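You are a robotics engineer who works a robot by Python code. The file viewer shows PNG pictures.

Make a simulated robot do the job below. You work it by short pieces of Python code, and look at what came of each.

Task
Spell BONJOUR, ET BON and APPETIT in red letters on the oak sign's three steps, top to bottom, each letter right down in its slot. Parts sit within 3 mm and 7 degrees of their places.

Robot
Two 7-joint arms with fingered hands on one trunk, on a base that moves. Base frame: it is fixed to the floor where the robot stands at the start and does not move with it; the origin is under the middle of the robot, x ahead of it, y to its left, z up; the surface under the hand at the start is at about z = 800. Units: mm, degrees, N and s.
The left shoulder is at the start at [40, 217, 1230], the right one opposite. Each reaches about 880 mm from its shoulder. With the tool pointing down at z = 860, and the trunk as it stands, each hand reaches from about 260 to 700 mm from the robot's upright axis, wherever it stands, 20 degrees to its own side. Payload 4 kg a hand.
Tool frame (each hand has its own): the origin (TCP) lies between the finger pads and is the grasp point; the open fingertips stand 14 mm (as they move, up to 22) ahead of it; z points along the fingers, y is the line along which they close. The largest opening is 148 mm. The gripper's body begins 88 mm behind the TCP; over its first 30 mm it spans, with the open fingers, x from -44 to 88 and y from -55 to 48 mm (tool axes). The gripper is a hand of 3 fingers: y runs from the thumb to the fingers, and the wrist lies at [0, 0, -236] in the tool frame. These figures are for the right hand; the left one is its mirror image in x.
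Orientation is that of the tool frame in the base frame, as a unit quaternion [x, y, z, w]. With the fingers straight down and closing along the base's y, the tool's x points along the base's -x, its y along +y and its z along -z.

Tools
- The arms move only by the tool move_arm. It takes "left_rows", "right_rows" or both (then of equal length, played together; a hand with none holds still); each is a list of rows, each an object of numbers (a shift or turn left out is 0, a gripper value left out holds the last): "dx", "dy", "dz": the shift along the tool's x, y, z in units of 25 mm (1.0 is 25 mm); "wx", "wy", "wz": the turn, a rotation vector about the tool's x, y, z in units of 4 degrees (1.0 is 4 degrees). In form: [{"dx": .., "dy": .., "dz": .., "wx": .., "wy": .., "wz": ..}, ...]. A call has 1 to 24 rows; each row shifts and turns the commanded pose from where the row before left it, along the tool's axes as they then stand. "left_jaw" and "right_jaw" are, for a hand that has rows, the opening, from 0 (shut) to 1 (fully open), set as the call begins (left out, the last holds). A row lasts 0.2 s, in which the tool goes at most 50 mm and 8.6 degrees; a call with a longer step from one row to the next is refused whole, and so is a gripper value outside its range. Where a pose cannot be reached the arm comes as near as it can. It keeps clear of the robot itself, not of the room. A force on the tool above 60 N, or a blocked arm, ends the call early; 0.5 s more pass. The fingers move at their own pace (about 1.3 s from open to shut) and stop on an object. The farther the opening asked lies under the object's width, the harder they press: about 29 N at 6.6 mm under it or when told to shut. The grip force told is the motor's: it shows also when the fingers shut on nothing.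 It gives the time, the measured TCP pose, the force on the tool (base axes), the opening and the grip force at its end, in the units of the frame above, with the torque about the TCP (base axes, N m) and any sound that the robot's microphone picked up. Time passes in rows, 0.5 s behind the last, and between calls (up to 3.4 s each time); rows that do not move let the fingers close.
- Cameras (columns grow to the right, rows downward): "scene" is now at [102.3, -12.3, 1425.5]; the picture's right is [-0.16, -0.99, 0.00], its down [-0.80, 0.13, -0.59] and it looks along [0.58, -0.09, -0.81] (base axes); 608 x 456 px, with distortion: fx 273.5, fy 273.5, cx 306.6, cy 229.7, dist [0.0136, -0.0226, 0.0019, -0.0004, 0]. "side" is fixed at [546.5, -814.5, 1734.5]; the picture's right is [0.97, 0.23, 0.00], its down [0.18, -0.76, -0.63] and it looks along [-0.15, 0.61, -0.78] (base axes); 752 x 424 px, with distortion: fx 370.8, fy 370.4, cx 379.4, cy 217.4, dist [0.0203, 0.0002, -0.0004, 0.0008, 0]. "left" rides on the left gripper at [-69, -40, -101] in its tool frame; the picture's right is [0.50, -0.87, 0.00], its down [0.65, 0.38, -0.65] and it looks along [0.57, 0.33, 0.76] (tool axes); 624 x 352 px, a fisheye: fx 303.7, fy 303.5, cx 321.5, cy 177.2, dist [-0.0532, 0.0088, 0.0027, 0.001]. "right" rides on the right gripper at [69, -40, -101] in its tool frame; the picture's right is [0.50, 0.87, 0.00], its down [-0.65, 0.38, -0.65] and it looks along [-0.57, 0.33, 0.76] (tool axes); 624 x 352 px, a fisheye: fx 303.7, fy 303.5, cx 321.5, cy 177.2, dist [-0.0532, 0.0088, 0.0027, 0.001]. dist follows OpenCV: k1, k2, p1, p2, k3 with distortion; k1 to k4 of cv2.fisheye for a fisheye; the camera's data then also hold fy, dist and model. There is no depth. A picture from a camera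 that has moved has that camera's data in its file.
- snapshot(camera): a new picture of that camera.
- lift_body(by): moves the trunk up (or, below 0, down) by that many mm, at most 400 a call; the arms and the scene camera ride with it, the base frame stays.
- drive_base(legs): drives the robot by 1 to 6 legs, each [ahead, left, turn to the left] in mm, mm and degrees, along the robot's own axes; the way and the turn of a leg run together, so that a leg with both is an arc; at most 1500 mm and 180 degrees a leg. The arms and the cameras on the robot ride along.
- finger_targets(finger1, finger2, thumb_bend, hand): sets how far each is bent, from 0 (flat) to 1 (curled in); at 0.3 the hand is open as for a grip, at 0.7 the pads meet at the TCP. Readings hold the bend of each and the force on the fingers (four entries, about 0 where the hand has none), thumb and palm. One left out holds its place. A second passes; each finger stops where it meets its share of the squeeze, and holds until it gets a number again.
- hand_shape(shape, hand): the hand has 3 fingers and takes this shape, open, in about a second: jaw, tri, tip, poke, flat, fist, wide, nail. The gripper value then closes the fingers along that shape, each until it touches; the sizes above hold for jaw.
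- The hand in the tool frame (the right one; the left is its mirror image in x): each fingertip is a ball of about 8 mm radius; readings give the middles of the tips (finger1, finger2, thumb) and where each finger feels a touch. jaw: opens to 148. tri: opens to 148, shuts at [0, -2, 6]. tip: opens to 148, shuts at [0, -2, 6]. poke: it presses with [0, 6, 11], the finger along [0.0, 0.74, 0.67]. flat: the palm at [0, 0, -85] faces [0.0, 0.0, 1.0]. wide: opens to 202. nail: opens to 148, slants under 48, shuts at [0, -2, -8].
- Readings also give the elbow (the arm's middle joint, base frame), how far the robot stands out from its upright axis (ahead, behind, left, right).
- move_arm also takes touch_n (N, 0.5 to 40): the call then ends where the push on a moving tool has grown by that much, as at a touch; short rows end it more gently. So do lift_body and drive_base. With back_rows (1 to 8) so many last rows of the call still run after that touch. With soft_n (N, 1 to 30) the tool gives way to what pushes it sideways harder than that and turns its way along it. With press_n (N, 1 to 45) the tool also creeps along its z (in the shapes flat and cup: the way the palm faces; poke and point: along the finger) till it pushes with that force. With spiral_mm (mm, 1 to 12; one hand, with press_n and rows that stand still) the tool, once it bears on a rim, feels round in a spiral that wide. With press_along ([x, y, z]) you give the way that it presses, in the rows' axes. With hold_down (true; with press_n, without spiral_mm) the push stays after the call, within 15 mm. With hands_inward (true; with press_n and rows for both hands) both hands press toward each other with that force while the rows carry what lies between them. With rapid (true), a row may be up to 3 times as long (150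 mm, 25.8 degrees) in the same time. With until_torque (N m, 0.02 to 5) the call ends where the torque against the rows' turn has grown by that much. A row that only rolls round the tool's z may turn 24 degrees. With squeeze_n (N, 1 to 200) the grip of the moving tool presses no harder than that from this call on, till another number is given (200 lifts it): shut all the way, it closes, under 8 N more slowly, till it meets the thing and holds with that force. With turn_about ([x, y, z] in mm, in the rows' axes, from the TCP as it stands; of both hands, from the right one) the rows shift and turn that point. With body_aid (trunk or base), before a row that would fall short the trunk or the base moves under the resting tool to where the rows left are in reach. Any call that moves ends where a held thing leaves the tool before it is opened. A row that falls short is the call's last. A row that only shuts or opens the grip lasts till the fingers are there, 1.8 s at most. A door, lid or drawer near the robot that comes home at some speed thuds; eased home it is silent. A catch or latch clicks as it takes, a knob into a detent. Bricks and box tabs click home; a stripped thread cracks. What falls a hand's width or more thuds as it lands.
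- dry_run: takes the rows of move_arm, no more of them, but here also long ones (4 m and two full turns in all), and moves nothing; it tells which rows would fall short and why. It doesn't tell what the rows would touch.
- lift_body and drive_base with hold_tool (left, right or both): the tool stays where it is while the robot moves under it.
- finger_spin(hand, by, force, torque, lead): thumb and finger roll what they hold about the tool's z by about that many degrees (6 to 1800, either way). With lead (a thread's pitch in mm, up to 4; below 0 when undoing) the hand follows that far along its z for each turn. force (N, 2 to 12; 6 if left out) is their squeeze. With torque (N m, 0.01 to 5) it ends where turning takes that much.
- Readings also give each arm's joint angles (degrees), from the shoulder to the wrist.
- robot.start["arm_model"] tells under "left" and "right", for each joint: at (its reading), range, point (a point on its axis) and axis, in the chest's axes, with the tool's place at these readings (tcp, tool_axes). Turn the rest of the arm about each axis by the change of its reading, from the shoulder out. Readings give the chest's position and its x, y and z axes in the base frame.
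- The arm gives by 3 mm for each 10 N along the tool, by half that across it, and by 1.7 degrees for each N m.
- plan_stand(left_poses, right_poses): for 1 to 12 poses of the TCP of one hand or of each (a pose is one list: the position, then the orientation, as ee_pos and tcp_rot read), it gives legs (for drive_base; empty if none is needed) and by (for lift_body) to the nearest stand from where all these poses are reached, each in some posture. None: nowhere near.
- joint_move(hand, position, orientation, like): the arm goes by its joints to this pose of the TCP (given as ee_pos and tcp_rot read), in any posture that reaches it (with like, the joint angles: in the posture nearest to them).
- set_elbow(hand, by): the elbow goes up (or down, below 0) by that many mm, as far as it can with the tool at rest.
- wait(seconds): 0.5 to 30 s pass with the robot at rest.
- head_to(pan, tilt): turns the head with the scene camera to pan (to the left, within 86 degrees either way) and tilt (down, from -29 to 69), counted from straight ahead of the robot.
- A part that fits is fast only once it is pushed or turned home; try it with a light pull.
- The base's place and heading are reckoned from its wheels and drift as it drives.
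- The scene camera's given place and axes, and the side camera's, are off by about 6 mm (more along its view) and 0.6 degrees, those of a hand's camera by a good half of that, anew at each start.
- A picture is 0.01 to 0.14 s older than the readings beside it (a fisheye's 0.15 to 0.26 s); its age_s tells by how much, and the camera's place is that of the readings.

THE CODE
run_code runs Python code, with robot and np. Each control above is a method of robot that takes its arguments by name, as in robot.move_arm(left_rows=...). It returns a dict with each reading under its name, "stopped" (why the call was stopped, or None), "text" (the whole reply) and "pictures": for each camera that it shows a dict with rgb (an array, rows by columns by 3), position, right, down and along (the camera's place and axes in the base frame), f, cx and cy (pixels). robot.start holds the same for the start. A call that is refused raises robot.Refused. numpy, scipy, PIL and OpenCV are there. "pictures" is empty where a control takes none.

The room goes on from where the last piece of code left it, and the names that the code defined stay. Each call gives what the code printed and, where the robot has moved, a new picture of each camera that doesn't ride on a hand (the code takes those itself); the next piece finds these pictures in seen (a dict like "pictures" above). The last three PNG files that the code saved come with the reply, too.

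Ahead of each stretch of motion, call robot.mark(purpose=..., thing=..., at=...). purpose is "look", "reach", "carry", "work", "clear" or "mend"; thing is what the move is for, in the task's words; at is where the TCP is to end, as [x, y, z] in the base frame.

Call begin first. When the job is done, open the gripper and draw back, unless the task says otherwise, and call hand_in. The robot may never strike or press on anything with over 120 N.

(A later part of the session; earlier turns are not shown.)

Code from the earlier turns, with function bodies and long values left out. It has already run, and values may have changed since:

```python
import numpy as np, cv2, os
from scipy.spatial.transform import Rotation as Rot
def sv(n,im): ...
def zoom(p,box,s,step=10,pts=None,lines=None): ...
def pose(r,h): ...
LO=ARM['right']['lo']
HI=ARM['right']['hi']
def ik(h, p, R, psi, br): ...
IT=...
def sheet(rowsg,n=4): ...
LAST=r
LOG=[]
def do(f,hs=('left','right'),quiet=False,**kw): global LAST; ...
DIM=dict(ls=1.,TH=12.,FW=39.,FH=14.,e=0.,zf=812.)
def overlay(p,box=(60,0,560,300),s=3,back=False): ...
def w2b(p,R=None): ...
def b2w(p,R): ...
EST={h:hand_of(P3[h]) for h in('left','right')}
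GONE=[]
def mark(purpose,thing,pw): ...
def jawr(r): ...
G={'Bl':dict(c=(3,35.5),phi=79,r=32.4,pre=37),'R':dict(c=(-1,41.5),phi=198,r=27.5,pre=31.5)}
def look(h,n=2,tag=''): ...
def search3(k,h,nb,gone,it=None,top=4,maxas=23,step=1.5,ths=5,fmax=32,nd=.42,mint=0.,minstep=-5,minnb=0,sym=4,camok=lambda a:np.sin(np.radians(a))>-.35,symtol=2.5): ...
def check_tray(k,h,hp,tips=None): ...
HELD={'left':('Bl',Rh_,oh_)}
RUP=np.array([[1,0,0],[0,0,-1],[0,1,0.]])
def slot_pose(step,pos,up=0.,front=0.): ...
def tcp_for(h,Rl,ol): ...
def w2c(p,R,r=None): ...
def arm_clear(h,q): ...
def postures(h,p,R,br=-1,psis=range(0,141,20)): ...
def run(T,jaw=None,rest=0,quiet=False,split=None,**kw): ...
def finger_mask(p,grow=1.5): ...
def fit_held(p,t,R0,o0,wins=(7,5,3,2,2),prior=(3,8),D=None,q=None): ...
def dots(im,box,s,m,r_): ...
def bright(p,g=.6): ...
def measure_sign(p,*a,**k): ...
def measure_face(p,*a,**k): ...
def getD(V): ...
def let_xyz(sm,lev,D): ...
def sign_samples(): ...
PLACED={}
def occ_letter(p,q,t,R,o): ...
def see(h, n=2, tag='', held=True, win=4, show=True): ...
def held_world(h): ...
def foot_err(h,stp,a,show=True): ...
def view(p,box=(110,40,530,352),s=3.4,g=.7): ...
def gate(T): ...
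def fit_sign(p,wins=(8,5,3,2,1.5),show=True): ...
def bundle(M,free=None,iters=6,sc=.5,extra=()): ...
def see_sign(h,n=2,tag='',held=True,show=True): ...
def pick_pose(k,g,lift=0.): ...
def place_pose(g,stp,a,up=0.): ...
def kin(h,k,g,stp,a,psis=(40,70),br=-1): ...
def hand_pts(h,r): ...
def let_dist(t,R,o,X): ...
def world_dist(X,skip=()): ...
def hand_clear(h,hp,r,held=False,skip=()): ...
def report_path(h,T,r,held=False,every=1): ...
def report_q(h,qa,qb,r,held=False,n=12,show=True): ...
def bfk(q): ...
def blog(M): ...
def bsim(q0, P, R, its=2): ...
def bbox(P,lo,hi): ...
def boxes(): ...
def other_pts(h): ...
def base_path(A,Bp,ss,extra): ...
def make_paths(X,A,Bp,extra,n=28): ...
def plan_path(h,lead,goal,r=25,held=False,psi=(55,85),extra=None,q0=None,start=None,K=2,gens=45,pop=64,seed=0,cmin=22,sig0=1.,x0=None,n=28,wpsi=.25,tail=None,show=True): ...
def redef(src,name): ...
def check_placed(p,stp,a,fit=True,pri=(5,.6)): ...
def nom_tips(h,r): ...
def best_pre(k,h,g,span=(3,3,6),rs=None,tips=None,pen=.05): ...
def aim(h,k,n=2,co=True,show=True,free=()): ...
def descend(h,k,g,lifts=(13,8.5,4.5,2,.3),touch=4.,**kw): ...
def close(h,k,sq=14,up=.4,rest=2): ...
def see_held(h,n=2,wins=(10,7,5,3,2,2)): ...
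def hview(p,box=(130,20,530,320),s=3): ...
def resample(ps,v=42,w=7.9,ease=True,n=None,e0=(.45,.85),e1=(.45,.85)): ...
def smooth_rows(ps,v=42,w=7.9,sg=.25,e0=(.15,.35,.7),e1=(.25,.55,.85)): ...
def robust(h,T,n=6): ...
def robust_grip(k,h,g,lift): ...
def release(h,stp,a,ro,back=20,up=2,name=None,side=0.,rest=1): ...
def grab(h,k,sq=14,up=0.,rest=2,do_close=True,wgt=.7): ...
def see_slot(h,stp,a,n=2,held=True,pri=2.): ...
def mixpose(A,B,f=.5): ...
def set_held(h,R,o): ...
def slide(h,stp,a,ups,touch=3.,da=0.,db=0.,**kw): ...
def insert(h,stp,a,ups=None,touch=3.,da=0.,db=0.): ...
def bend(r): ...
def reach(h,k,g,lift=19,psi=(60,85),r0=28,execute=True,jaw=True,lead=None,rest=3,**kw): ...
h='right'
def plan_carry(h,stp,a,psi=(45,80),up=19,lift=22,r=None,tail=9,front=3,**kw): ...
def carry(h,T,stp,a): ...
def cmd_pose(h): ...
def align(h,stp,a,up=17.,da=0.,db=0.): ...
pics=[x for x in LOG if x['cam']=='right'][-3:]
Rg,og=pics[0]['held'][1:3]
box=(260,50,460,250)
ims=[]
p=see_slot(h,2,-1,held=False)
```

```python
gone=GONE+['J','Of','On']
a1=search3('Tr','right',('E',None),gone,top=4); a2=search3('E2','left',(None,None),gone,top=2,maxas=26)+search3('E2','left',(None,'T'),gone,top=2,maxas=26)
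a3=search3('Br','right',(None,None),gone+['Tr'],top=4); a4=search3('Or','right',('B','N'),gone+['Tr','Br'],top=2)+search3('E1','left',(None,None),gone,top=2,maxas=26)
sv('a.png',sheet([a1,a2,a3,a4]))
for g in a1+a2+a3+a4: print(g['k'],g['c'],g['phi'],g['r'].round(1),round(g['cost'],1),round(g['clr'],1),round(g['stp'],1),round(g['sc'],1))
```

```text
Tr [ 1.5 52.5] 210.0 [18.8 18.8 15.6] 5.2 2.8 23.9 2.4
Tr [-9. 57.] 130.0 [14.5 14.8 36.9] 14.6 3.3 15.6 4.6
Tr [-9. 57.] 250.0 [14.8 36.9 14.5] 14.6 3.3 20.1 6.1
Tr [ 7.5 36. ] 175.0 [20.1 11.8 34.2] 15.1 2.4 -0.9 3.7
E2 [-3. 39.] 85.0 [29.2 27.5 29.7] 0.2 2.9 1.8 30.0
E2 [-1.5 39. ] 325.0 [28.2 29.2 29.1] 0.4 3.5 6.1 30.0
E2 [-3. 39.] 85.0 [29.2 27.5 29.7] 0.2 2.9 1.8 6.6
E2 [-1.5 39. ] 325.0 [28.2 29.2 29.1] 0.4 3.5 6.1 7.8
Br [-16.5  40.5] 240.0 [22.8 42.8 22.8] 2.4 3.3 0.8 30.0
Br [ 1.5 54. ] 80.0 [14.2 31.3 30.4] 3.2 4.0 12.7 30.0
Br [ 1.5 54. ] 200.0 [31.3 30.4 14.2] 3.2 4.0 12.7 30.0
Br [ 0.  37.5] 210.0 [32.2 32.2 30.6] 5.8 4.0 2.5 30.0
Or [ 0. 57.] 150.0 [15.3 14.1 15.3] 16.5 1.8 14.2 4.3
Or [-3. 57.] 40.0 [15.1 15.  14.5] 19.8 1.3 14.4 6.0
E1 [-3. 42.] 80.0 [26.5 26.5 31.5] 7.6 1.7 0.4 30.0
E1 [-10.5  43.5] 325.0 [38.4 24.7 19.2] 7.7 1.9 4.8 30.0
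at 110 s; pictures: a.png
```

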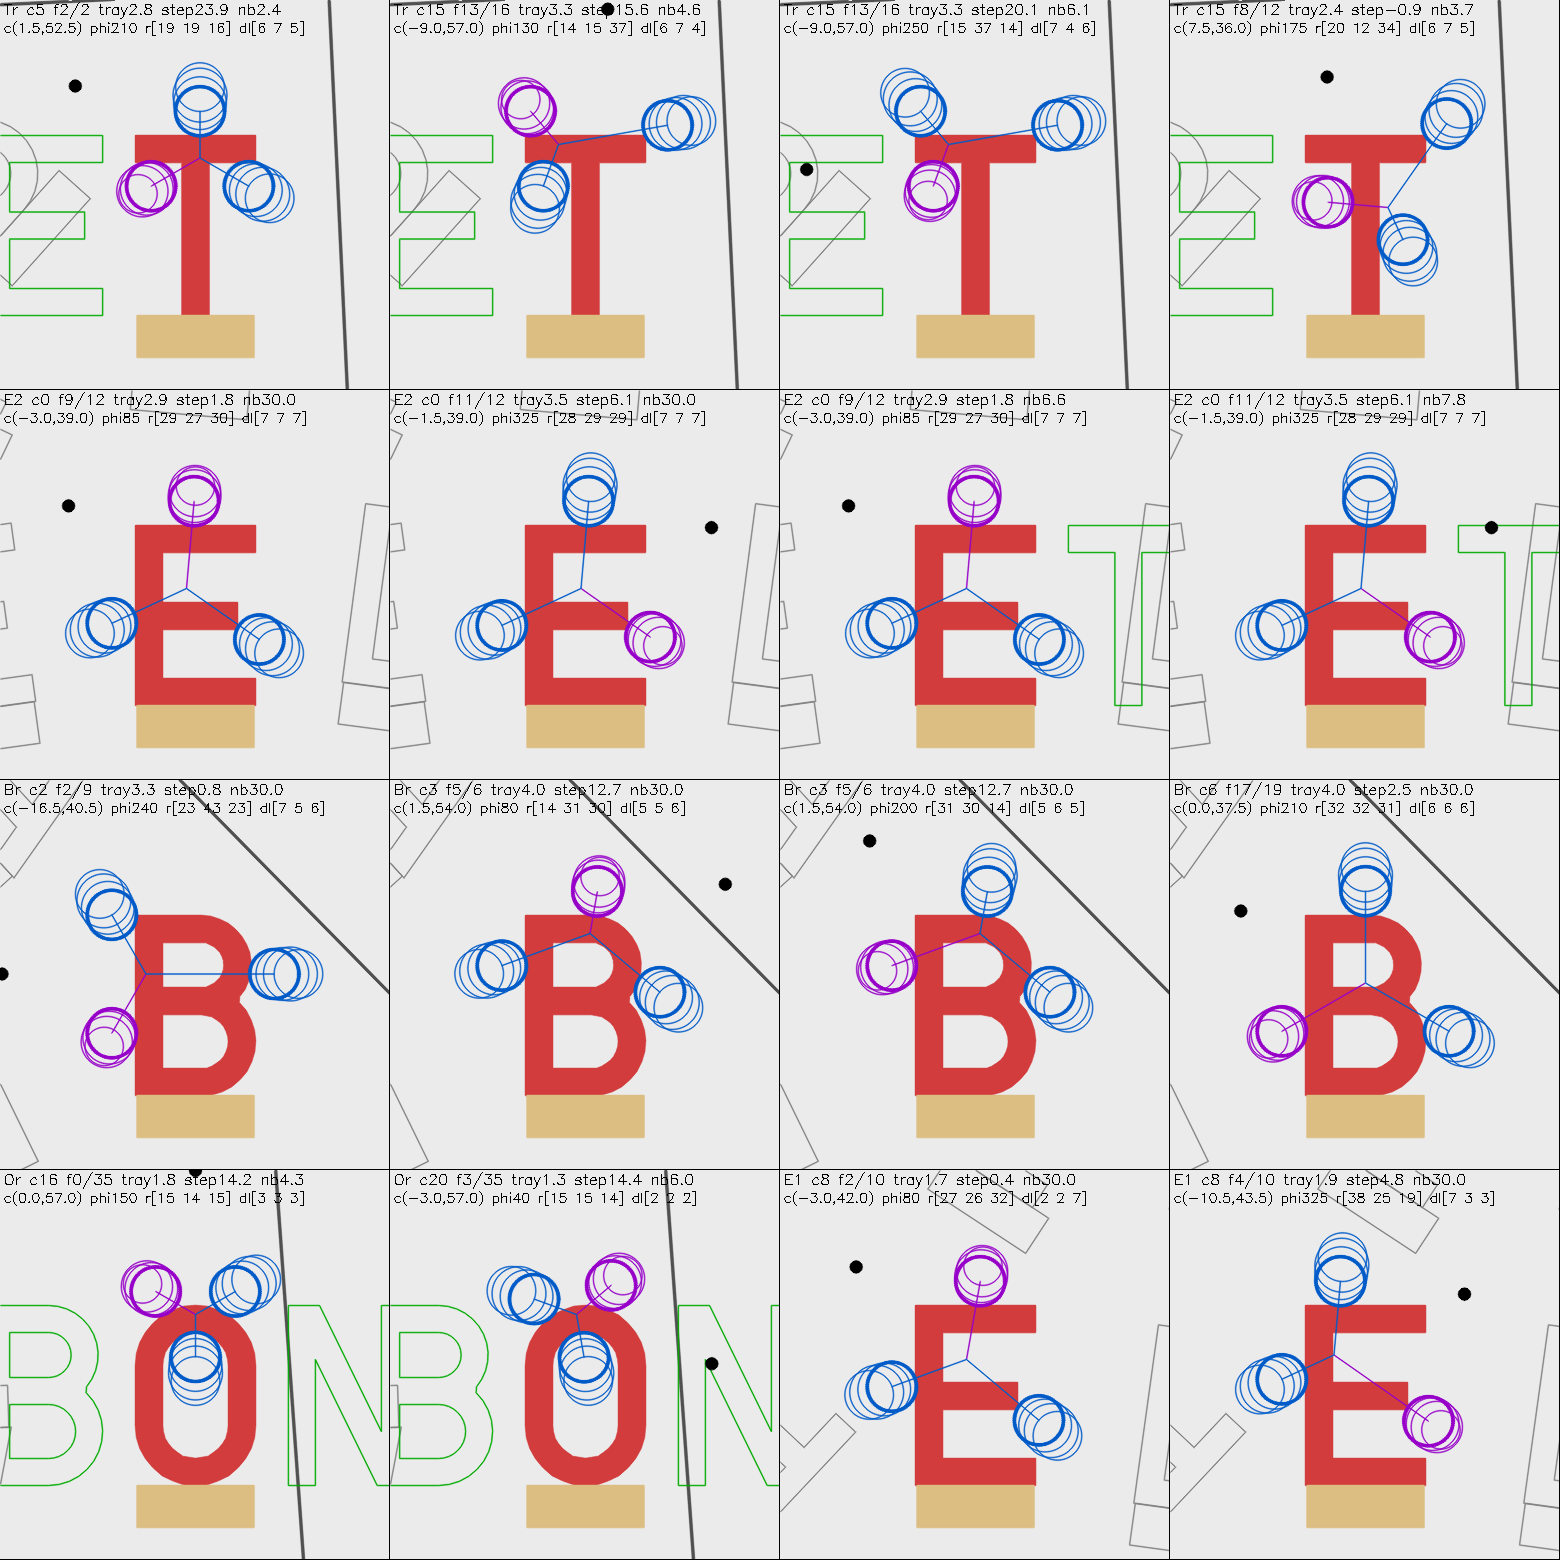

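```python
from contextlib import contextmanager
@contextmanager
def virtual(a,b,hd,z):
    # chest at (a,b,z) in the sign frame, heading hd (deg, to the left of the sign's normal)
    global LAST
    keep=LAST; t=np.radians(hd); Rw=np.array([[-np.sin(t),np.cos(t),0],[-np.cos(t),-np.sin(t),0],[0,0,1]]).T; pb,Rb=w2b(np.array([a,b,z],float),Rw)
    LAST=dict(LAST); LAST['chest position']=list(pb); LAST['chest axes']=Rb.T.tolist()
    try: yield
    finally: LAST=keep
print('chest now',b2w(np.array(LAST['chest position']),np.array(LAST['chest axes']).T))
def reachable(h,hp):
    ok=[]
    for psi in range(15,121,5):
        q=ik(h,*w2c(*hp),psi,-1)
        if q is None: continue
        mg=np.minimum(q-LO,HI-q); mg[3]+=3; cl=arm_clear(h,q)
        if mg[:6].min()>5 and cl[0]>0 and cl[1]>8: ok.append((psi,q))
    if not ok: return '--'
    m=ok[len(ok)//2]; return 'psi %d-%d q4 %d q7 %d..%d'%(ok[0][0],ok[-1][0],m[1][3],ok[0][1][6],ok[-1][1][6])
JOBS=[('right','Tr',(0,51.5),90,1,-1.5),('right','Tr',(0,51.5),210,1,-1.5),('left','E2',(-3,39),85,1,-2.5),('right','Br',(-19,39),120,1,.5),('right','Br',(1.5,50),80,1,.5),('left','Nl',(19.3,38),60,1,2.5),('right','Or',(0,57),150,1,1.5),
 ('right','A',(12,30),70,0,-3),('left','E1',(-3,40),85,0,0),('right','P2',(0,42),60,0,-1),('right','P2',(0,42),180,0,-1),('right','Pf',(-2,44),165,0,-2),('left','T1',(0,51.5),90,0,1),('left','I',(0,51.5),90,0,2),('left','T2',(0,51.5),90,0,3)]
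def table(jobs,place=True,pick=True):
    for h_,k,c,phi,stp,a in jobs:
        g=dict(c=c,phi=phi,r=20); pp=place_pose(g,stp,a)
        print(' ',h_[0],k,phi,(stp,a),'| pick',reachable(h_,pick_pose(k,g)) if pick else '','| place',reachable(h_,pp) if place else '','| back',reachable(h_,(pp[0]+[0,-18,0],pp[1]))[:11] if place else '')
print('NEAR'); table(JOBS,place=False)
for st_ in((0,-525,0,1100),(0,-470,0,1100)):
    print(st_)
    with virtual(*st_): table(JOBS)
```

```text
chest now (array([ -39.74, -416.19, 1149.7 ]), array([[ 0.09, -1.  , -0.  ],
       [ 1.  ,  0.09,  0.  ],
       [-0.  , -0.  ,  1.  ]]))
NEAR
  r Tr 90 (1, -1.5) | pick psi 15-120 q4 43 q7 138..129 | place  | back 
  r Tr 210 (1, -1.5) | pick psi 15-120 q4 43 q7 18..9 | place  | back 
  l E2 85 (1, -2.5) | pick psi 45-120 q4 92 q7 -85..-119 | place  | back 
  r Br 120 (1, 0.5) | pick psi 40-120 q4 83 q7 101..70 | place  | back 
  r Br 80 (1, 0.5) | pick psi 40-120 q4 82 q7 143..112 | place  | back 
  l Nl 60 (1, 2.5) | pick psi 50-105 q4 101 q7 41..13 | place  | back 
  r Or 150 (1, 1.5) | pick psi 55-120 q4 118 q7 -41..-73 | place  | back 
  r A 70 (0, -3) | pick psi 50-120 q4 100 q7 -145..-178 | place  | back 
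  l E1 85 (0, 0) | pick psi 45-120 q4 88 q7 -93..-124 | place  | back 
  r P2 60 (0, -1) | pick psi 35-120 q4 77 q7 28..-1 | place  | back 
  r P2 180 (0, -1) | pick psi 35-120 q4 77 q7 -91..-121 | place  | back 
  r Pf 165 (0, -2) | pick psi 15-120 q4 20 q7 -3..-6 | place  | back 
  l T1 90 (0, 1) | pick psi 60-120 q4 125 q7 108..82 | place  | back 
  l I 90 (0, 2) | pick psi 15-120 q4 52 q7 -154..-166 | place  | back 
  l T2 90 (0, 3) | pick psi 45-120 q4 92 q7 137..103 | place  | back 
(0, -525, 0, 1100)
  r Tr 90 (1, -1.5) | pick -- | place psi 60-120 q4 100 q7 -66..-6 | back psi 60-120 
  r Tr 210 (1, -1.5) | pick -- | place psi 60-120 q4 100 q7 173..-126 | back psi 60-120 
  l E2 85 (1, -2.5) | pick psi 15-120 q4 46 q7 -130..-145 | place psi 15-120 q4 121 q7 -137..-17 | back psi 15-120 
  r Br 120 (1, 0.5) | pick psi 15-120 q4 55 q7 83..61 | place psi 30-120 q4 111 q7 -132..-33 | back psi 30-120 
  r Br 80 (1, 0.5) | pick psi 15-120 q4 52 q7 122..102 | place psi 25-120 q4 114 q7 -100..5 | back psi 25-120 
  l Nl 60 (1, 2.5) | pick psi 35-120 q4 66 q7 24..-8 | place psi 75-120 q4 86 q7 -78..-41 | back psi 75-115 
  r Or 150 (1, 1.5) | pick psi 55-120 q4 103 q7 -38..-79 | place psi 20-120 q4 119 q7 179..-68 | back psi 20-120 
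  r A 70 (0, -3) | pick psi 45-120 q4 79 q7 -150..172 | place -- | back --
  l E1 85 (0, 0) | pick psi 15-120 q4 34 q7 -139..-149 | place psi 35-115 q4 113 q7 -92..11 | back psi 45-95 q
  r P2 60 (0, -1) | pick psi 15-120 q4 51 q7 11..-7 | place psi 45-120 q4 106 q7 -44..49 | back psi 45-95 q
  r P2 180 (0, -1) | pick psi 15-120 q4 51 q7 -108..-127 | place psi 45-120 q4 106 q7 -164..-70 | back psi 45-95 q
  r Pf 165 (0, -2) | pick -- | place psi 80-120 q4 97 q7 -105..-61 | back psi 80-120 
  l T1 90 (0, 1) | pick psi 55-120 q4 97 q7 91..52 | place psi 45-120 q4 107 q7 -74..20 | back psi 45-95 q
  l I 90 (0, 2) | pick -- | place psi 75-120 q4 99 q7 -37..13 | back psi 80-120 
  l T2 90 (0, 3) | pick psi 15-120 q4 47 q7 98..82 | place psi 85-105 q4 89 q7 -25..-5 | back psi 90-100 
(0, -470, 0, 1100)
  r Tr 90 (1, -1.5) | pick psi 15-120 q4 19 q7 130..125 | place psi 60-120 q4 109 q7 -60..13 | back psi 65-85 q
  r Tr 210 (1, -1.5) | pick psi 15-120 q4 19 q7 10..5 | place psi 60-120 q4 109 q7 179..-106 | back psi 65-85 q
  l E2 85 (1, -2.5) | pick psi 40-120 q4 70 q7 -102..-135 | place psi 15-120 q4 131 q7 -135..-4 | back psi 15-120 
  r Br 120 (1, 0.5) | pick psi 45-120 q4 76 q7 105..70 | place psi 30-110 q4 120 q7 -130..-22 | back psi 35-90 q
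  r Br 80 (1, 0.5) | pick psi 45-120 q4 75 q7 146..112 | place psi 30-115 q4 124 q7 -92..21 | back psi 35-95 q
  l Nl 60 (1, 2.5) | pick psi 50-115 q4 82 q7 30..-1 | place psi 75-115 q4 95 q7 -69..-28 | back psi 80-110 
  r Or 150 (1, 1.5) | pick psi 60-120 q4 116 q7 -33..-72 | place psi 20-120 q4 129 q7 -179..-48 | back psi 25-105 
  r A 70 (0, -3) | pick psi 55-120 q4 95 q7 -141..-178 | place -- | back --
  l E1 85 (0, 0) | pick psi 30-120 q4 63 q7 -107..-138 | place -- | back --
  r P2 60 (0, -1) | pick psi 40-120 q4 73 q7 37..1 | place -- | back --
  r P2 180 (0, -1) | pick psi 40-120 q4 73 q7 -82..-118 | place -- | back --
  r Pf 165 (0, -2) | pick -- | place -- | back --
  l T1 90 (0, 1) | pick psi 60-120 q4 111 q7 98..61 | place -- | back --
  l I 90 (0, 2) | pick -- | place -- | back --
  l T2 90 (0, 3) | pick psi 40-120 q4 69 q7 122..89 | place -- | back --
at 110 s; pictures: none, as the robot has not moved
```

```python
with virtual(0,-525,0,1100):
    for c in((12,30),(0,50)): print(c); postures('right',*place_pose(dict(c=c,phi=70,r=20),0,-3),psis=range(60,131,10))
def nok(h,hp):
    n=0
    for psi in range(25,121,5):
        q=ik(h,*w2c(*hp),psi,-1)
        if q is None: continue
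        mg=np.minimum(q-LO,HI-q); mg[3]+=3; cl=arm_clear(h,q); n+=(mg[:6].min()>5 and cl[0]>0 and cl[1]>5)
    return n
KEY=[('right','A',(12,30),70,0,-3),('right','A',(0,48),90,0,-3),('left','T2',(0,51.5),90,0,3),('left','Nl',(19.3,38),60,1,2.5),('left','Nl',(-19.3,38),60,1,2.5),('left','E1',(-3,40),85,0,0)]
for b in(-515,-535,-555):
  for z in(1040,1100,1160):
    for a in(-20,0):
      with virtual(a,b,0,z):
        print((a,b,z),[nok(h_,(lambda pp:(pp[0]+[0,-15,0],pp[1]))(place_pose(dict(c=c,phi=phi,r=20),stp,a_))) for h_,k,c,phi,stp,a_ in KEY],'picks',[nok(h_,pick_pose(k,dict(c=c,phi=90,r=20))) for h_,k,c in(('left','E1',(-3,40)),('left','T2',(0,51)),('right','Br',(0,45)),('right','P2',(0,42)))])
```

```text
(12, 30)
  psi 60 [  49.   -8.  -92.   89.   -0. -119.  -32.] margin 15.0 clear (-31, 6)
  psi 70 [  55.   -8.  -99.   89.   11. -126.  -22.] margin 15.0 clear (-21, 6)
  psi 80 [  61.  -10. -106.   89.   23. -133.  -11.] margin 13.0 clear (-9, 6)
  psi 90 [  67.  -12. -113.   89.   35. -138.    1.] margin 11.0 clear (4, 6)
  psi 100 [  73.  -14. -120.   89.   47. -141.   11.] margin 9.0 clear (17, 6)
  psi 110 [  78.  -18. -126.   89.   56. -142.   20.] margin 5.0 clear (30, 6)
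  psi 120 [  83.  -22. -133.   89.   64. -141.   27.] margin 1.0 clear (32, 6)
  psi 130 [  88.  -26. -139.   89.   70. -137.   33.] margin -3.0 clear (27, 6)
(0, 50)
  psi 60 [  51.  -10.  -91.   89.    2. -120.  -33.] margin 13.0 clear (-33, 26)
  psi 70 [  57.  -10.  -98.   89.   14. -128.  -23.] margin 13.0 clear (-20, 26)
  psi 80 [  63.  -11. -105.   89.   26. -134.  -11.] margin 12.0 clear (-6, 26)
  psi 90 [  69.  -13. -111.   89.   38. -139.   -0.] margin 10.0 clear (8, 26)
  psi 100 [  75.  -16. -118.   89.   49. -142.   10.] margin 7.0 clear (22, 26)
  psi 110 [  80.  -19. -124.   89.   58. -142.   19.] margin 4.0 clear (36, 26)
  psi 120 [  86.  -23. -130.   89.   66. -140.   26.] margin 0.0 clear (31, 26)
  psi 130 [  90.  -27. -136.   89.   72. -136.   31.] margin -4.0 clear (25, 26)
(-20, -515, 1040) [np.int64(2), np.int64(3), np.int64(4), np.int64(11), 12, np.int64(8)] picks [20, np.int64(17), np.int64(17), np.int64(18)]
(0, -515, 1040) [np.int64(3), np.int64(4), np.int64(3), 12, 13, np.int64(9)] picks [20, np.int64(18), np.int64(17), np.int64(17)]
(-20, -515, 1100) [np.int64(5), np.int64(6), np.int64(1), np.int64(7), 11, np.int64(10)] picks [20, 20, 20, 20]
(0, -515, 1100) [np.int64(4), np.int64(3), np.int64(3), np.int64(9), 11, np.int64(11)] picks [20, 20, 20, 20]
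(-20, -515, 1160) [np.int64(2), np.int64(2), np.int64(0), np.int64(3), 8, np.int64(11)] picks [20, 20, 20, 20]
(0, -515, 1160) [np.int64(0), np.int64(0), np.int64(0), np.int64(6), 9, np.int64(12)] picks [20, 20, 20, 20]
(-20, -535, 1040) [10, np.int64(9), np.int64(5), np.int64(11), 12, np.int64(13)] picks [20, 20, 20, 20]
(0, -535, 1040) [np.int64(7), np.int64(8), np.int64(8), 12, 13, np.int64(14)] picks [20, 20, 20, 20]
(-20, -535, 1100) [np.int64(7), np.int64(6), np.int64(2), np.int64(8), 11, np.int64(14)] picks [20, 20, 20, 20]
(0, -535, 1100) [np.int64(5), np.int64(4), np.int64(5), 10, 12, np.int64(14)] picks [20, 20, 20, 20]
(-20, -535, 1160) [np.int64(2), np.int64(3), np.int64(0), np.int64(4), 9, 16] picks [20, 20, 20, 20]
(0, -535, 1160) [np.int64(0), np.int64(0), np.int64(0), np.int64(7), 10, 16] picks [0, 20, 20, 20]
(-20, -555, 1040) [10, 10, np.int64(6), np.int64(11), 13, 18] picks [0, 20, 20, 20]
(0, -555, 1040) [np.int64(9), np.int64(8), np.int64(8), np.int64(12), 13, 19] picks [0, 20, 20, 20]
(-20, -555, 1100) [8, np.int64(7), np.int64(2), np.int64(8), 11, 18] picks [0, 20, 20, 20]
(0, -555, 1100) [np.int64(5), np.int64(5), np.int64(5), 10, 12, 18] picks [0, 20, 20, 20]
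(-20, -555, 1160) [np.int64(3), np.int64(3), np.int64(0), np.int64(4), 9, 17] picks [0, 20, 20, 0]
(0, -555, 1160) [np.int64(0), np.int64(0), np.int64(0), np.int64(7), 10, 18] picks [0, 0, 20, 20]
at 110 s; pictures: none, as the robot has not moved
```

```python
FAR=(-5,-532,0,1055)
with virtual(*FAR):
    for phi in(90,210): print(phi); postures('right',*place_pose(dict(c=(0,51.5),phi=phi,r=20),1,-1.5),psis=range(50,121,15))
def release_f(h,stp,a,rs,back=20,up=1,side=0.,rest=1):
    s0=EST[h]; k=HELD[h][0]; T=[(s0[0]+[side*f,-b,up*f],s0[1]) for b,f in((.25*back,.6),(.7*back,.9),(back,1))]
    mark('clear','letter '+IT[k][0],T[-1][0]); do(robot.finger_targets,hs=(h,),hand=h,finger1=bend(rs[0]),finger2=bend(rs[1]),thumb_bend=bend(rs[2]))
    ff=np.array(LAST[h+'_finger forces'])[[0,1,4]]; assert ff.max()<1.5,ff
    r=run({h:T},rest=rest); PLACED[(stp,a)]=(k,*slot_pose(stp,a,1.5)); del HELD[h]; return r
print(hand_clear(h,EST[h],[50,18,18]))
r=release_f(h,2,-1,[50,18,18],side=-.5)
p=look('right'); sv('b.png',check_placed(p,2,-1))
```

```text
90
  psi 50 [  53.   -0.  -69.  103.    0. -108.  -81.] margin 23.0 clear (-2, 25)
  psi 65 [  63.    2.  -80.  103.   13. -117.  -65.] margin 25.0 clear (23, 37)
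  psi 80 [  73.    3.  -91.  103.   26. -125.  -48.] margin 26.0 clear (46, 49)
  psi 95 [  83.    2. -103.  103.   39. -129.  -32.] margin 25.0 clear (69, 49)
  psi 110 [  93.   -1. -114.  103.   50. -130.  -18.] margin 22.0 clear (76, 49)
210
  psi 50 [  53.   -0.  -69.  103.    0. -108.  159.] margin 13.0 clear (-2, 25)
  psi 65 [  63.    2.  -80.  103.   13. -117.  175.] margin -3.0 clear (23, 37)
  psi 80 [  73.    3.  -91.  103.   26. -125. -168.] margin 4.0 clear (46, 49)
  psi 95 [  83.    2. -103.  103.   39. -129. -152.] margin 20.0 clear (69, 49)
  psi 110 [  93.   -1. -114.  103.   50. -130. -138.] margin 22.0 clear (76, 49)
(-2.6, 'sign')
t 111.0 stopped: None | chest z 1148.9
  right abz [ -72.3  135.3 1005.5] F [-0.25, 0.21, 3.57] gap 47.0 grip 4.1 q [  74    1 -103  110   37 -142  -59] elbow [ 187.  -48. 1042.]
     ff [0.  8.3 0. ] tips [[44.7, 26.3, 5.9], [-16.2, 9.1, 5.4], [0.2, -18.5, 5.0]] touch [None, [-38.6, 25.2, -15.6], None]
Traceback (most recent call last):
  File "code118", line 10, in <module>
    r=release_f(h,2,-1,[50,18,18],side=-.5)
  File "code118", line 7, in release_f
    ff=np.array(LAST[h+'_finger forces'])[[0,1,4]]; assert ff.max()<1.5,ff
                                                           ^^^^^^^^^^^^
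AssertionError: [0.  8.3 0. ]
at 111 s; pictures: scene, side
```

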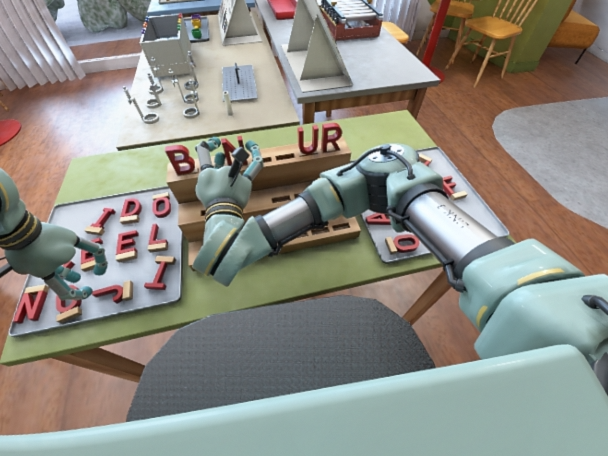

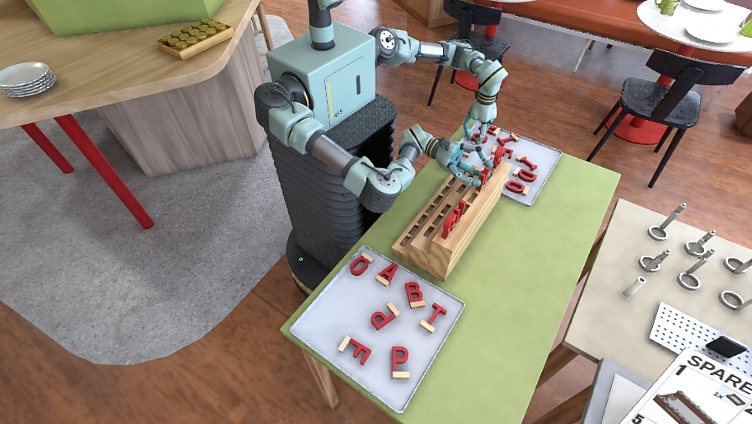

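```python
s0=EST[h]; T=[(s0[0]+[0,-b,u],s0[1]) for b,u in((1,6),(7,8),(16,8.5),(22,9))]
r=run({h:T},rest=1); PLACED[(2,-1)]=('Nr',*slot_pose(2,-1,1.5)); del HELD[h]
p=look('right'); sv('b.png',check_placed(p,2,-1))
```

```text
t 112.3 stopped: None | chest z 1149.6
  right abz [ -72.1  112.6 1008.9] F [-0.5, -0.2, 0.3] gap 47.8 grip 0.0 q [  70    1  -99  114   38 -149  -61] elbow [ 186.  -60. 1021.]
     ff [0. 0. 0.] tips [[44.7, 26.3, 5.9], [-24.0, 12.2, 7.0], [0.4, -18.9, 4.8]] touch None
 placed Nr pts 225 res 0.38 offset [ 0.9 -2.5  1.7] tilt [-3.1 -0.8 -0.6] pic [ 1.6 -0.1 -0.5  0.2  0.  -0. ]
at 112 s; pictures: scene, side, b.png
```

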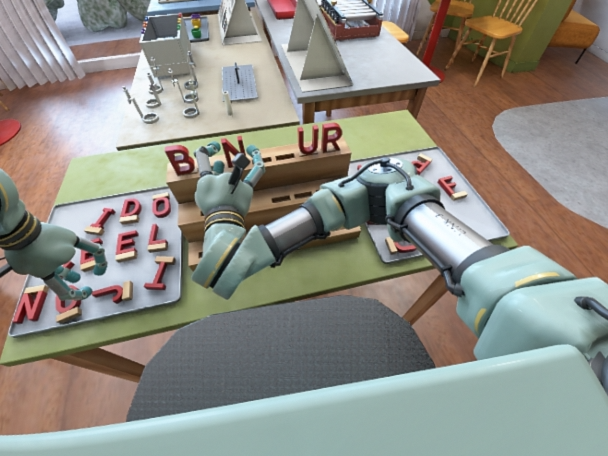

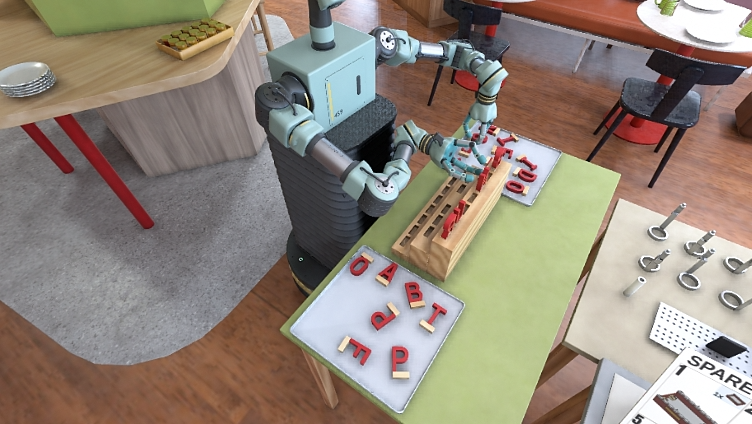

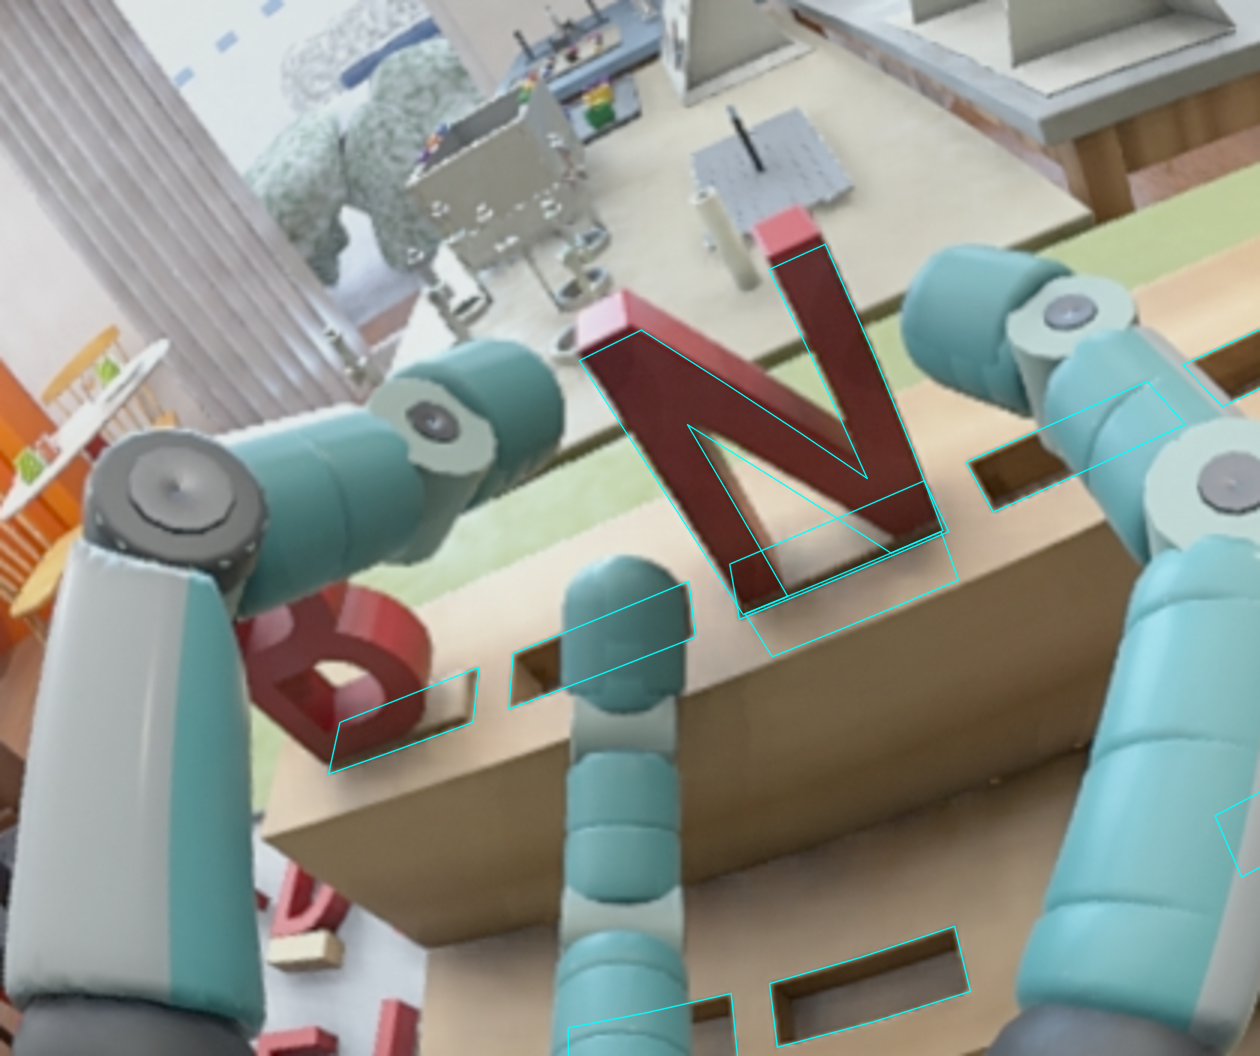

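```python
def isbig(h,T):
    P_=[EST[h]]+T; return max(np.degrees(Rot.from_matrix(x[1].T@y[1]).magnitude()) for x,y in zip(P_,P_[1:]))>8.5
def splits(T,rest): return None if len(T)+rest<=24 else [len(T)] if len(T)<=24 else [len(T)-4] if len(T)<=28 else None
def reach(h,k,g,lift=19,psi=(60,85),r0=28,execute=True,jaw=True,lead=None,rest=3,wr=7.9,**kw):
    EST[h]=cmd_pose(h); goal=pick_pose(k,g,lift); pre=pick_pose(k,g,lift+14); kw.setdefault('gens',60)
    pl=plan_path(h,lead or [],pre,r=r0,psi=psi,K=3,tail=[goal],wr=wr,**kw); T=smooth_rows(pl['ps'],w=wr,e0=(.4,.8),e1=(.2,.45,.8)); Q=report_path(h,T,r0,every=3); 
    hc=min(hand_clear(h,hp,g.get('pre',r0) if i>4 else r0)[0] for i,hp in enumerate(T)); print('min hand clearance',hc,'rows',len(T),'min margin',np.minimum(Q-LO,HI-Q).min(0).round())
    if execute:
        assert hc>1 and abs(Q[-1]-pl['q']).max()<25 and len(T)<=28 and pl['c']<len(T)+22; go_reach(h,k,g,T,jaw,rest)
    return T
def go_reach(h,k,g,T,jaw=True,rest=3):
    gate({h:T}); mark('reach','letter '+IT[k][0],pick_pose(k,g)[0]); run({h:T},jaw={h:jawr(g['pre'])} if jaw else None,rest=rest,split=splits(T,rest),**(dict(rapid=True) if isbig(h,T) else {}))
G['Tr']=dict(c=(0,51.5),phi=210,r=13,pre=24)
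print(robust_grip('Tr','right',G['Tr'],1.5))
T=reach('right','Tr',G['Tr'],lift=22,r0=np.array([52,28,24]),psi=(55,90),rest=1)
```

```text
(array([7.2, 3.4, 2.7]), [[0.0, 75.5, -3.9], [20.8, 39.5, -3.9], [-20.8, 39.5, -3.9]])
cost 35.8 {'rows': 24.7, 'len': 8.2, 'joints': 2.7, 'bend': 0.3} psi 55 extra 1 q [  72   21  -52   47   99 -123   28] x [100 -10 159  -4  -9 -15  19 -63  -7   7  -1  10  28  -4   0   0   1   2]
0 [ -57  111 1013] z [ 0.04  1.   -0.01] [  70    4  -98  118   38 -149  -60] psi 81 arm (15, 59) hand (8.1, '@Nr') err 0
3 [  51  100 1043] z [ 0.    0.99 -0.16] [  71   23  -85  138   45 -140  -54] psi 77 arm (38, 74) hand (23.5, '@U') err 0
6 [ 142  114 1059] z [ 0.09  0.94 -0.34] [  70   34  -69  139   63 -135  -44] psi 71 arm (103, 72) hand (21.7, '@U') err 0
9 [ 200  141 1060] z [ 0.23  0.84 -0.49] [  72   36  -61  129   79 -141  -28] psi 67 arm (123, 57) hand (19.0, '@R') err 0
12 [ 241  166 1050] z [ 0.34  0.69 -0.63] [  76   35  -61  115   91 -145  -10] psi 67 arm (127, 44) hand (43.2, '@R') err 1
15 [ 270  188 1030] z [ 0.38  0.52 -0.76] [  79   33  -61  100   97 -144    3] psi 66 arm (127, 41) hand (34.8, '@R') err 1
18 [ 292  207 1002] z [ 0.33  0.35 -0.88] [  79   30  -59   83  100 -140   11] psi 64 arm (122, 42) hand (20.3, '@R') err 1
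21 [304 221 961] z [ 0.19  0.19 -0.96] [  79   26  -55   64  101 -133   15] psi 59 arm (114, 48) hand (27.1, 'sign') err 1
24 [293 218 892] z [ 0.03  0.05 -1.  ] [  75   22  -53   49  100 -126   22] psi 56 arm (100, 49) hand (22.5, 'sign') err 1
27 [280 209 839] z [-0. -0. -1.] [  71   21  -53   46   98 -121   26] psi 57 arm (89, 38) hand (12.1, 'Tr') err 1
min hand clearance 8.1 rows 28 min margin [ 91.  27.  49.   4.  63.  15. 112.]
t 119.6 stopped: None | chest z 1149.4
  right abz [281.  208.3 839.4] F [-0.7, 0.4, -0.1] gap 32.3 grip 0.0 q [  72   21  -54   46   98 -120   26] elbow [ 316.  -73. 1058.]
     ff [0.  0.1 0. ] tips [[20.5, 11.6, 5.7], [-20.9, 11.8, 5.8], [-0.2, -24.2, 5.9]] touch None
at 120 s; pictures: scene, side
```

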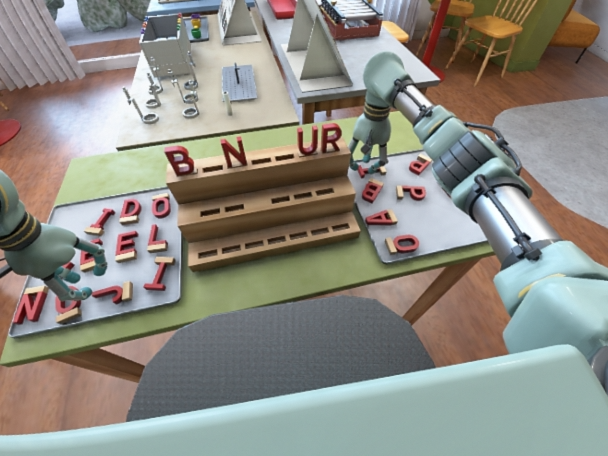

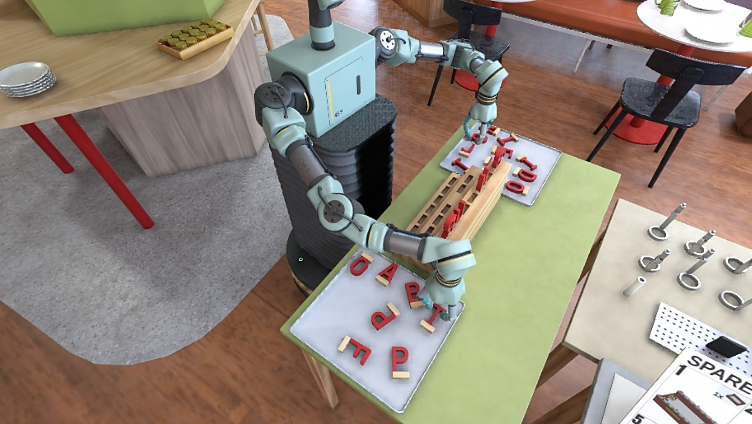

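```python
h='left'; G['J']=dict(c=(18.4,43),phi=60,r=14,pre=25)
p=aim(h,'J'); sv('a.png',overlay(p,(100,0,540,352),3)); print(LAST['left_fingertips'],check_tray('J',h,pick_pose('J',G['J'])))
for cx in(18.4,19,19.5): print(cx,check_tray('J',h,pick_pose('J',dict(G['J'],c=(cx,43))))[0])
```

```text
aim [(None, 23, 0.26), ('On', 112, 0.17), ('J', 73, 0.41), ('T1', 181, 0.16), ('T2', 217, 0.24), ('E1', 71, 0.25), ('E2', 227, 0.26), ('L', 103, 0.09), ('Of', 230, 0.19)] 
   pic [ 0.8  0.3  1.8 -0.1 -0.  -0. ] sd [0.1 0.1 0.1] off plan [-1.9  0.8 -0.1] [-0.1 -0.1  0. ] letter moved {'J': array([ 0.3, -0.8, -0.9])}
[[-21.2, 12.1, 6.7], [20.6, 10.8, 6.6], [-0.8, -24.5, 6.6]] (array([8.9, 2.5, 2.6]), [[-6.0, 43.1, -6.1], [30.8, 23.3, -6.0], [30.0, 64.6, -6.0]])
18.4 [8.9 2.5 2.6]
19 [8.3 3.1 3.2]
19.5 [7.8 3.6 3.7]
at 120 s; pictures: a.png
```

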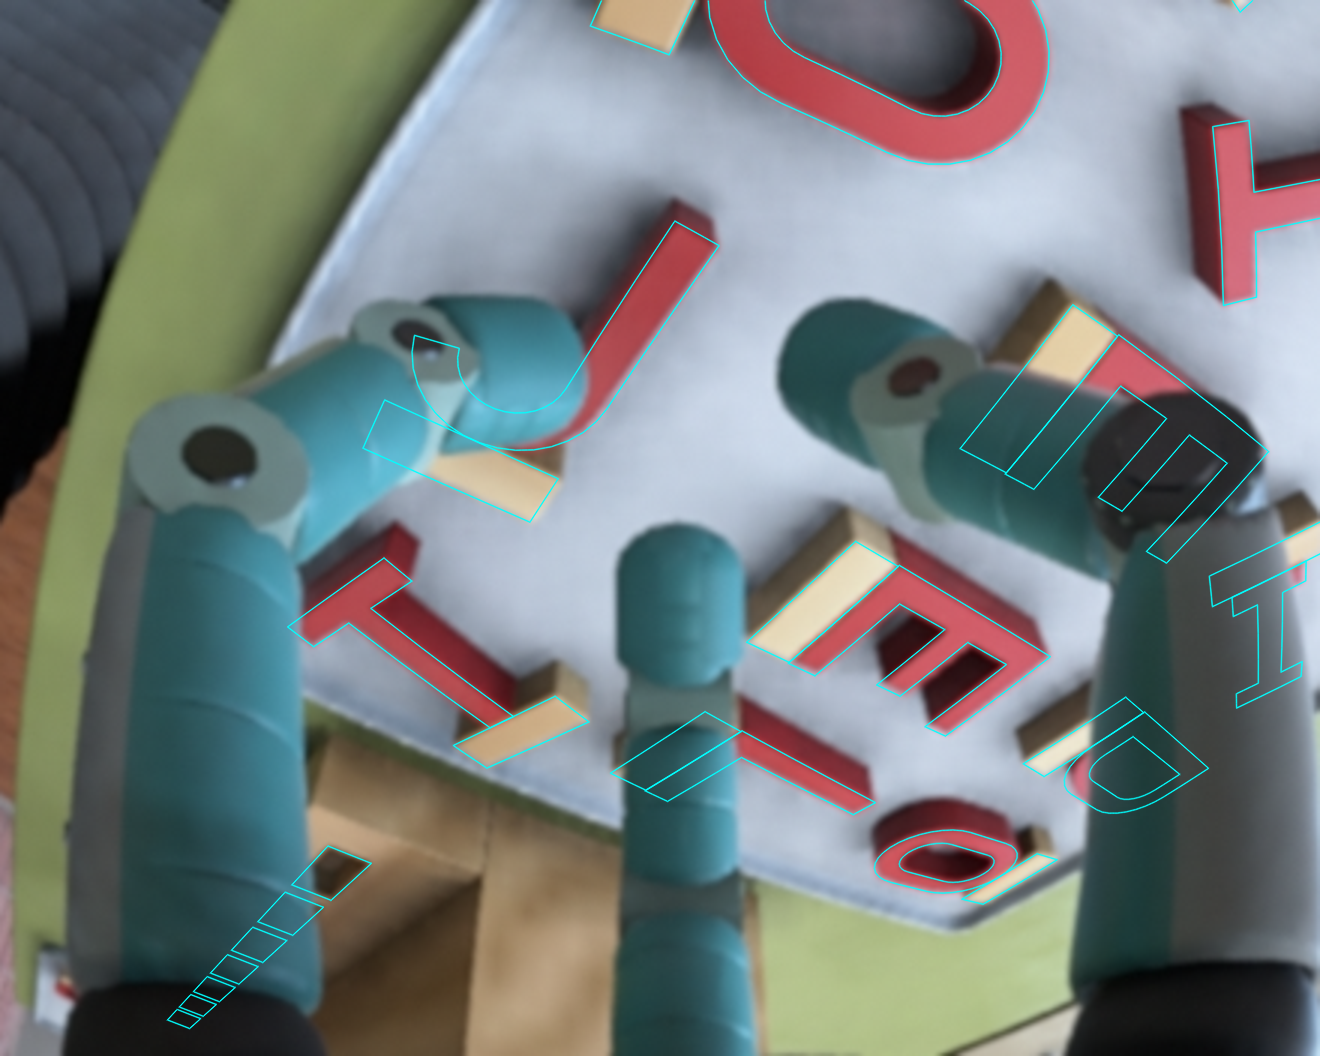

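```python
mark('reach','letter J',pick_pose('J',G['J'])[0])
r=descend(h,'J',G['J'],lifts=(46,41,36,31,26,21,16,11,6,2.5,.5))
if not r['stopped']: p=grab(h,'J',rest=3); sv('b.png',hview(p,(130,20,560,320))); print(LAST['left_bend'])
```

```text
t 122.3 stopped: None | chest z 1149.5
  left abz [-376.1   -4.6  817.4] F [-0.7, -0.2, 3.0] gap 31.2 grip 0.2 q [  31   62  -32  119  116 -128  -22] elbow [-554. -218. 1006.]
     ff [1.4 0.6 1.2] tips [[-21.2, 12.1, 6.7], [20.4, 12.0, 5.3], [-0.8, -24.5, 6.6]] touch [[-20.2, 10.4, 14.3], [18.2, 10.7, 15.3], [-0.9, -26.6, 14.8]]
t 123.8 stopped: None | chest z 1149.5
  left abz [-375.9   -3.8  819.8] F [-0.14, 0.0, 3.99] gap 9.3 grip 8.2 q [  31   62  -32  119  116 -128  -22] elbow [-554. -218. 1006.]
     ff [1.3 6.  0.2] tips [[-14.6, 7.8, 5.8], [8.1, 3.0, 5.7], [0.3, -14.5, 5.5]] touch [[-9.1, 4.1, 6.2], [4.5, 5.7, 14.2], None]
 grab J [('On', 147), ('J', 81), ('T1', 130), ('T2', 127), ('E1', 97), ('E2', 121), ('L', 106), ('I', 98), ('Of', 141)] hand off plan [0.9 0.7 1.4] letter moved [0.7 0.1 1.5]
   free fit 97 pts 0.25 px; flat minus free: deg [ 0.3 -0.9  0.4] mm [-0.1  0.8  0.7] face z in tool 2.6 tips in letter [[3.5, 43.2, -3.3], [25.3, 35.4, -3.2], [27.9, 54.4, -3.0]]
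[0.65, 0.69, 0.67]
at 124 s; pictures: scene, side, b.png
```

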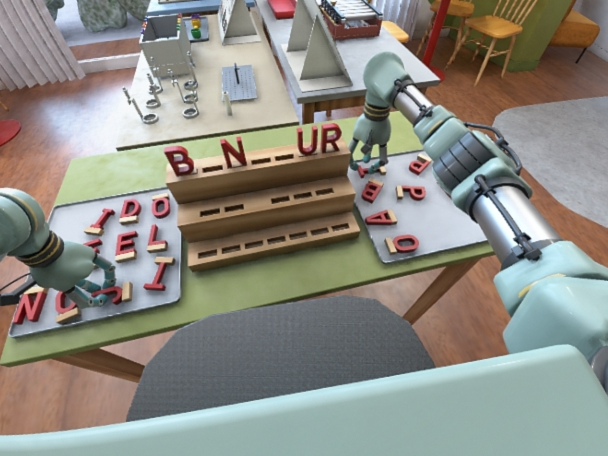

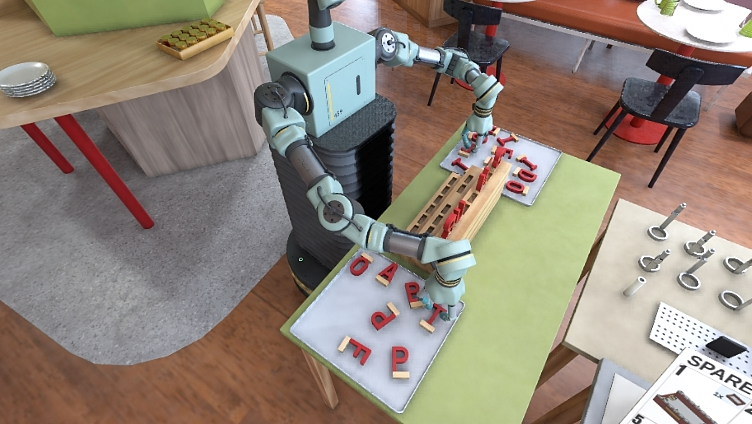

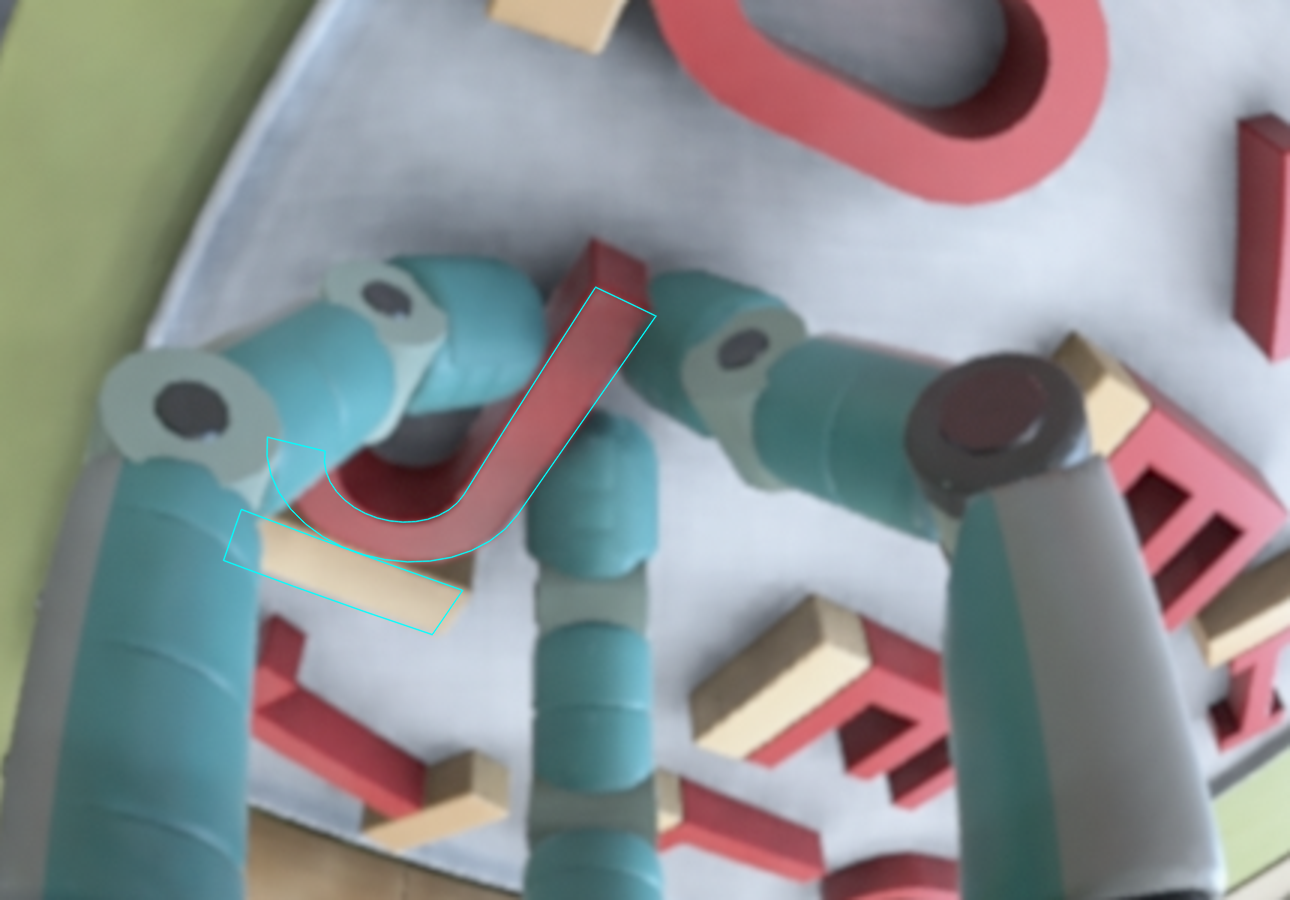

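```python
GONE.remove('J'); c=EST[h]; EST[h]=(c[0]-[0,0,1.2],c[1])
p=grab(h,'J',up=1.5,rest=3); sv('b.png',hview(p,(130,20,560,320))); print(LAST['left_bend'])
```

```text
t 125.2 stopped: None | chest z 1149.4
  left abz [-377.4   -3.7  819. ] F [-0.13, -0.14, 0.07] gap 8.9 grip 13.4 q [  31   62  -33  119  116 -128  -22] elbow [-554. -218. 1010.]
     ff [13.6 13.5 11.8] tips [[-13.3, 8.0, 6.5], [5.8, 1.0, 4.7], [-0.8, -8.8, 4.3]] touch [[-8.9, 4.7, 4.9], [2.1, 0.5, 4.5], [-0.7, -5.2, 3.6]]
 grab J [('On', 149), ('T1', 127), ('T2', 123), ('E1', 104), ('E2', 78), ('L', 100), ('I', 124), ('Of', 93)] hand off plan [-0.2 -0.5 -0.7] letter moved [6.7 2.7 0.6]
   free fit 79 pts 0.16 px; flat minus free: deg [2.9 3.3 0.1] mm [ 0.7 -0.5  4.6] face z in tool 2.3 tips in letter [[2.8, 49.6, -4.3], [22.7, 45.3, -2.6], [22.3, 57.1, -2.2]]
[0.66, 0.71, 0.68]
at 125 s; pictures: scene, side, b.png
```

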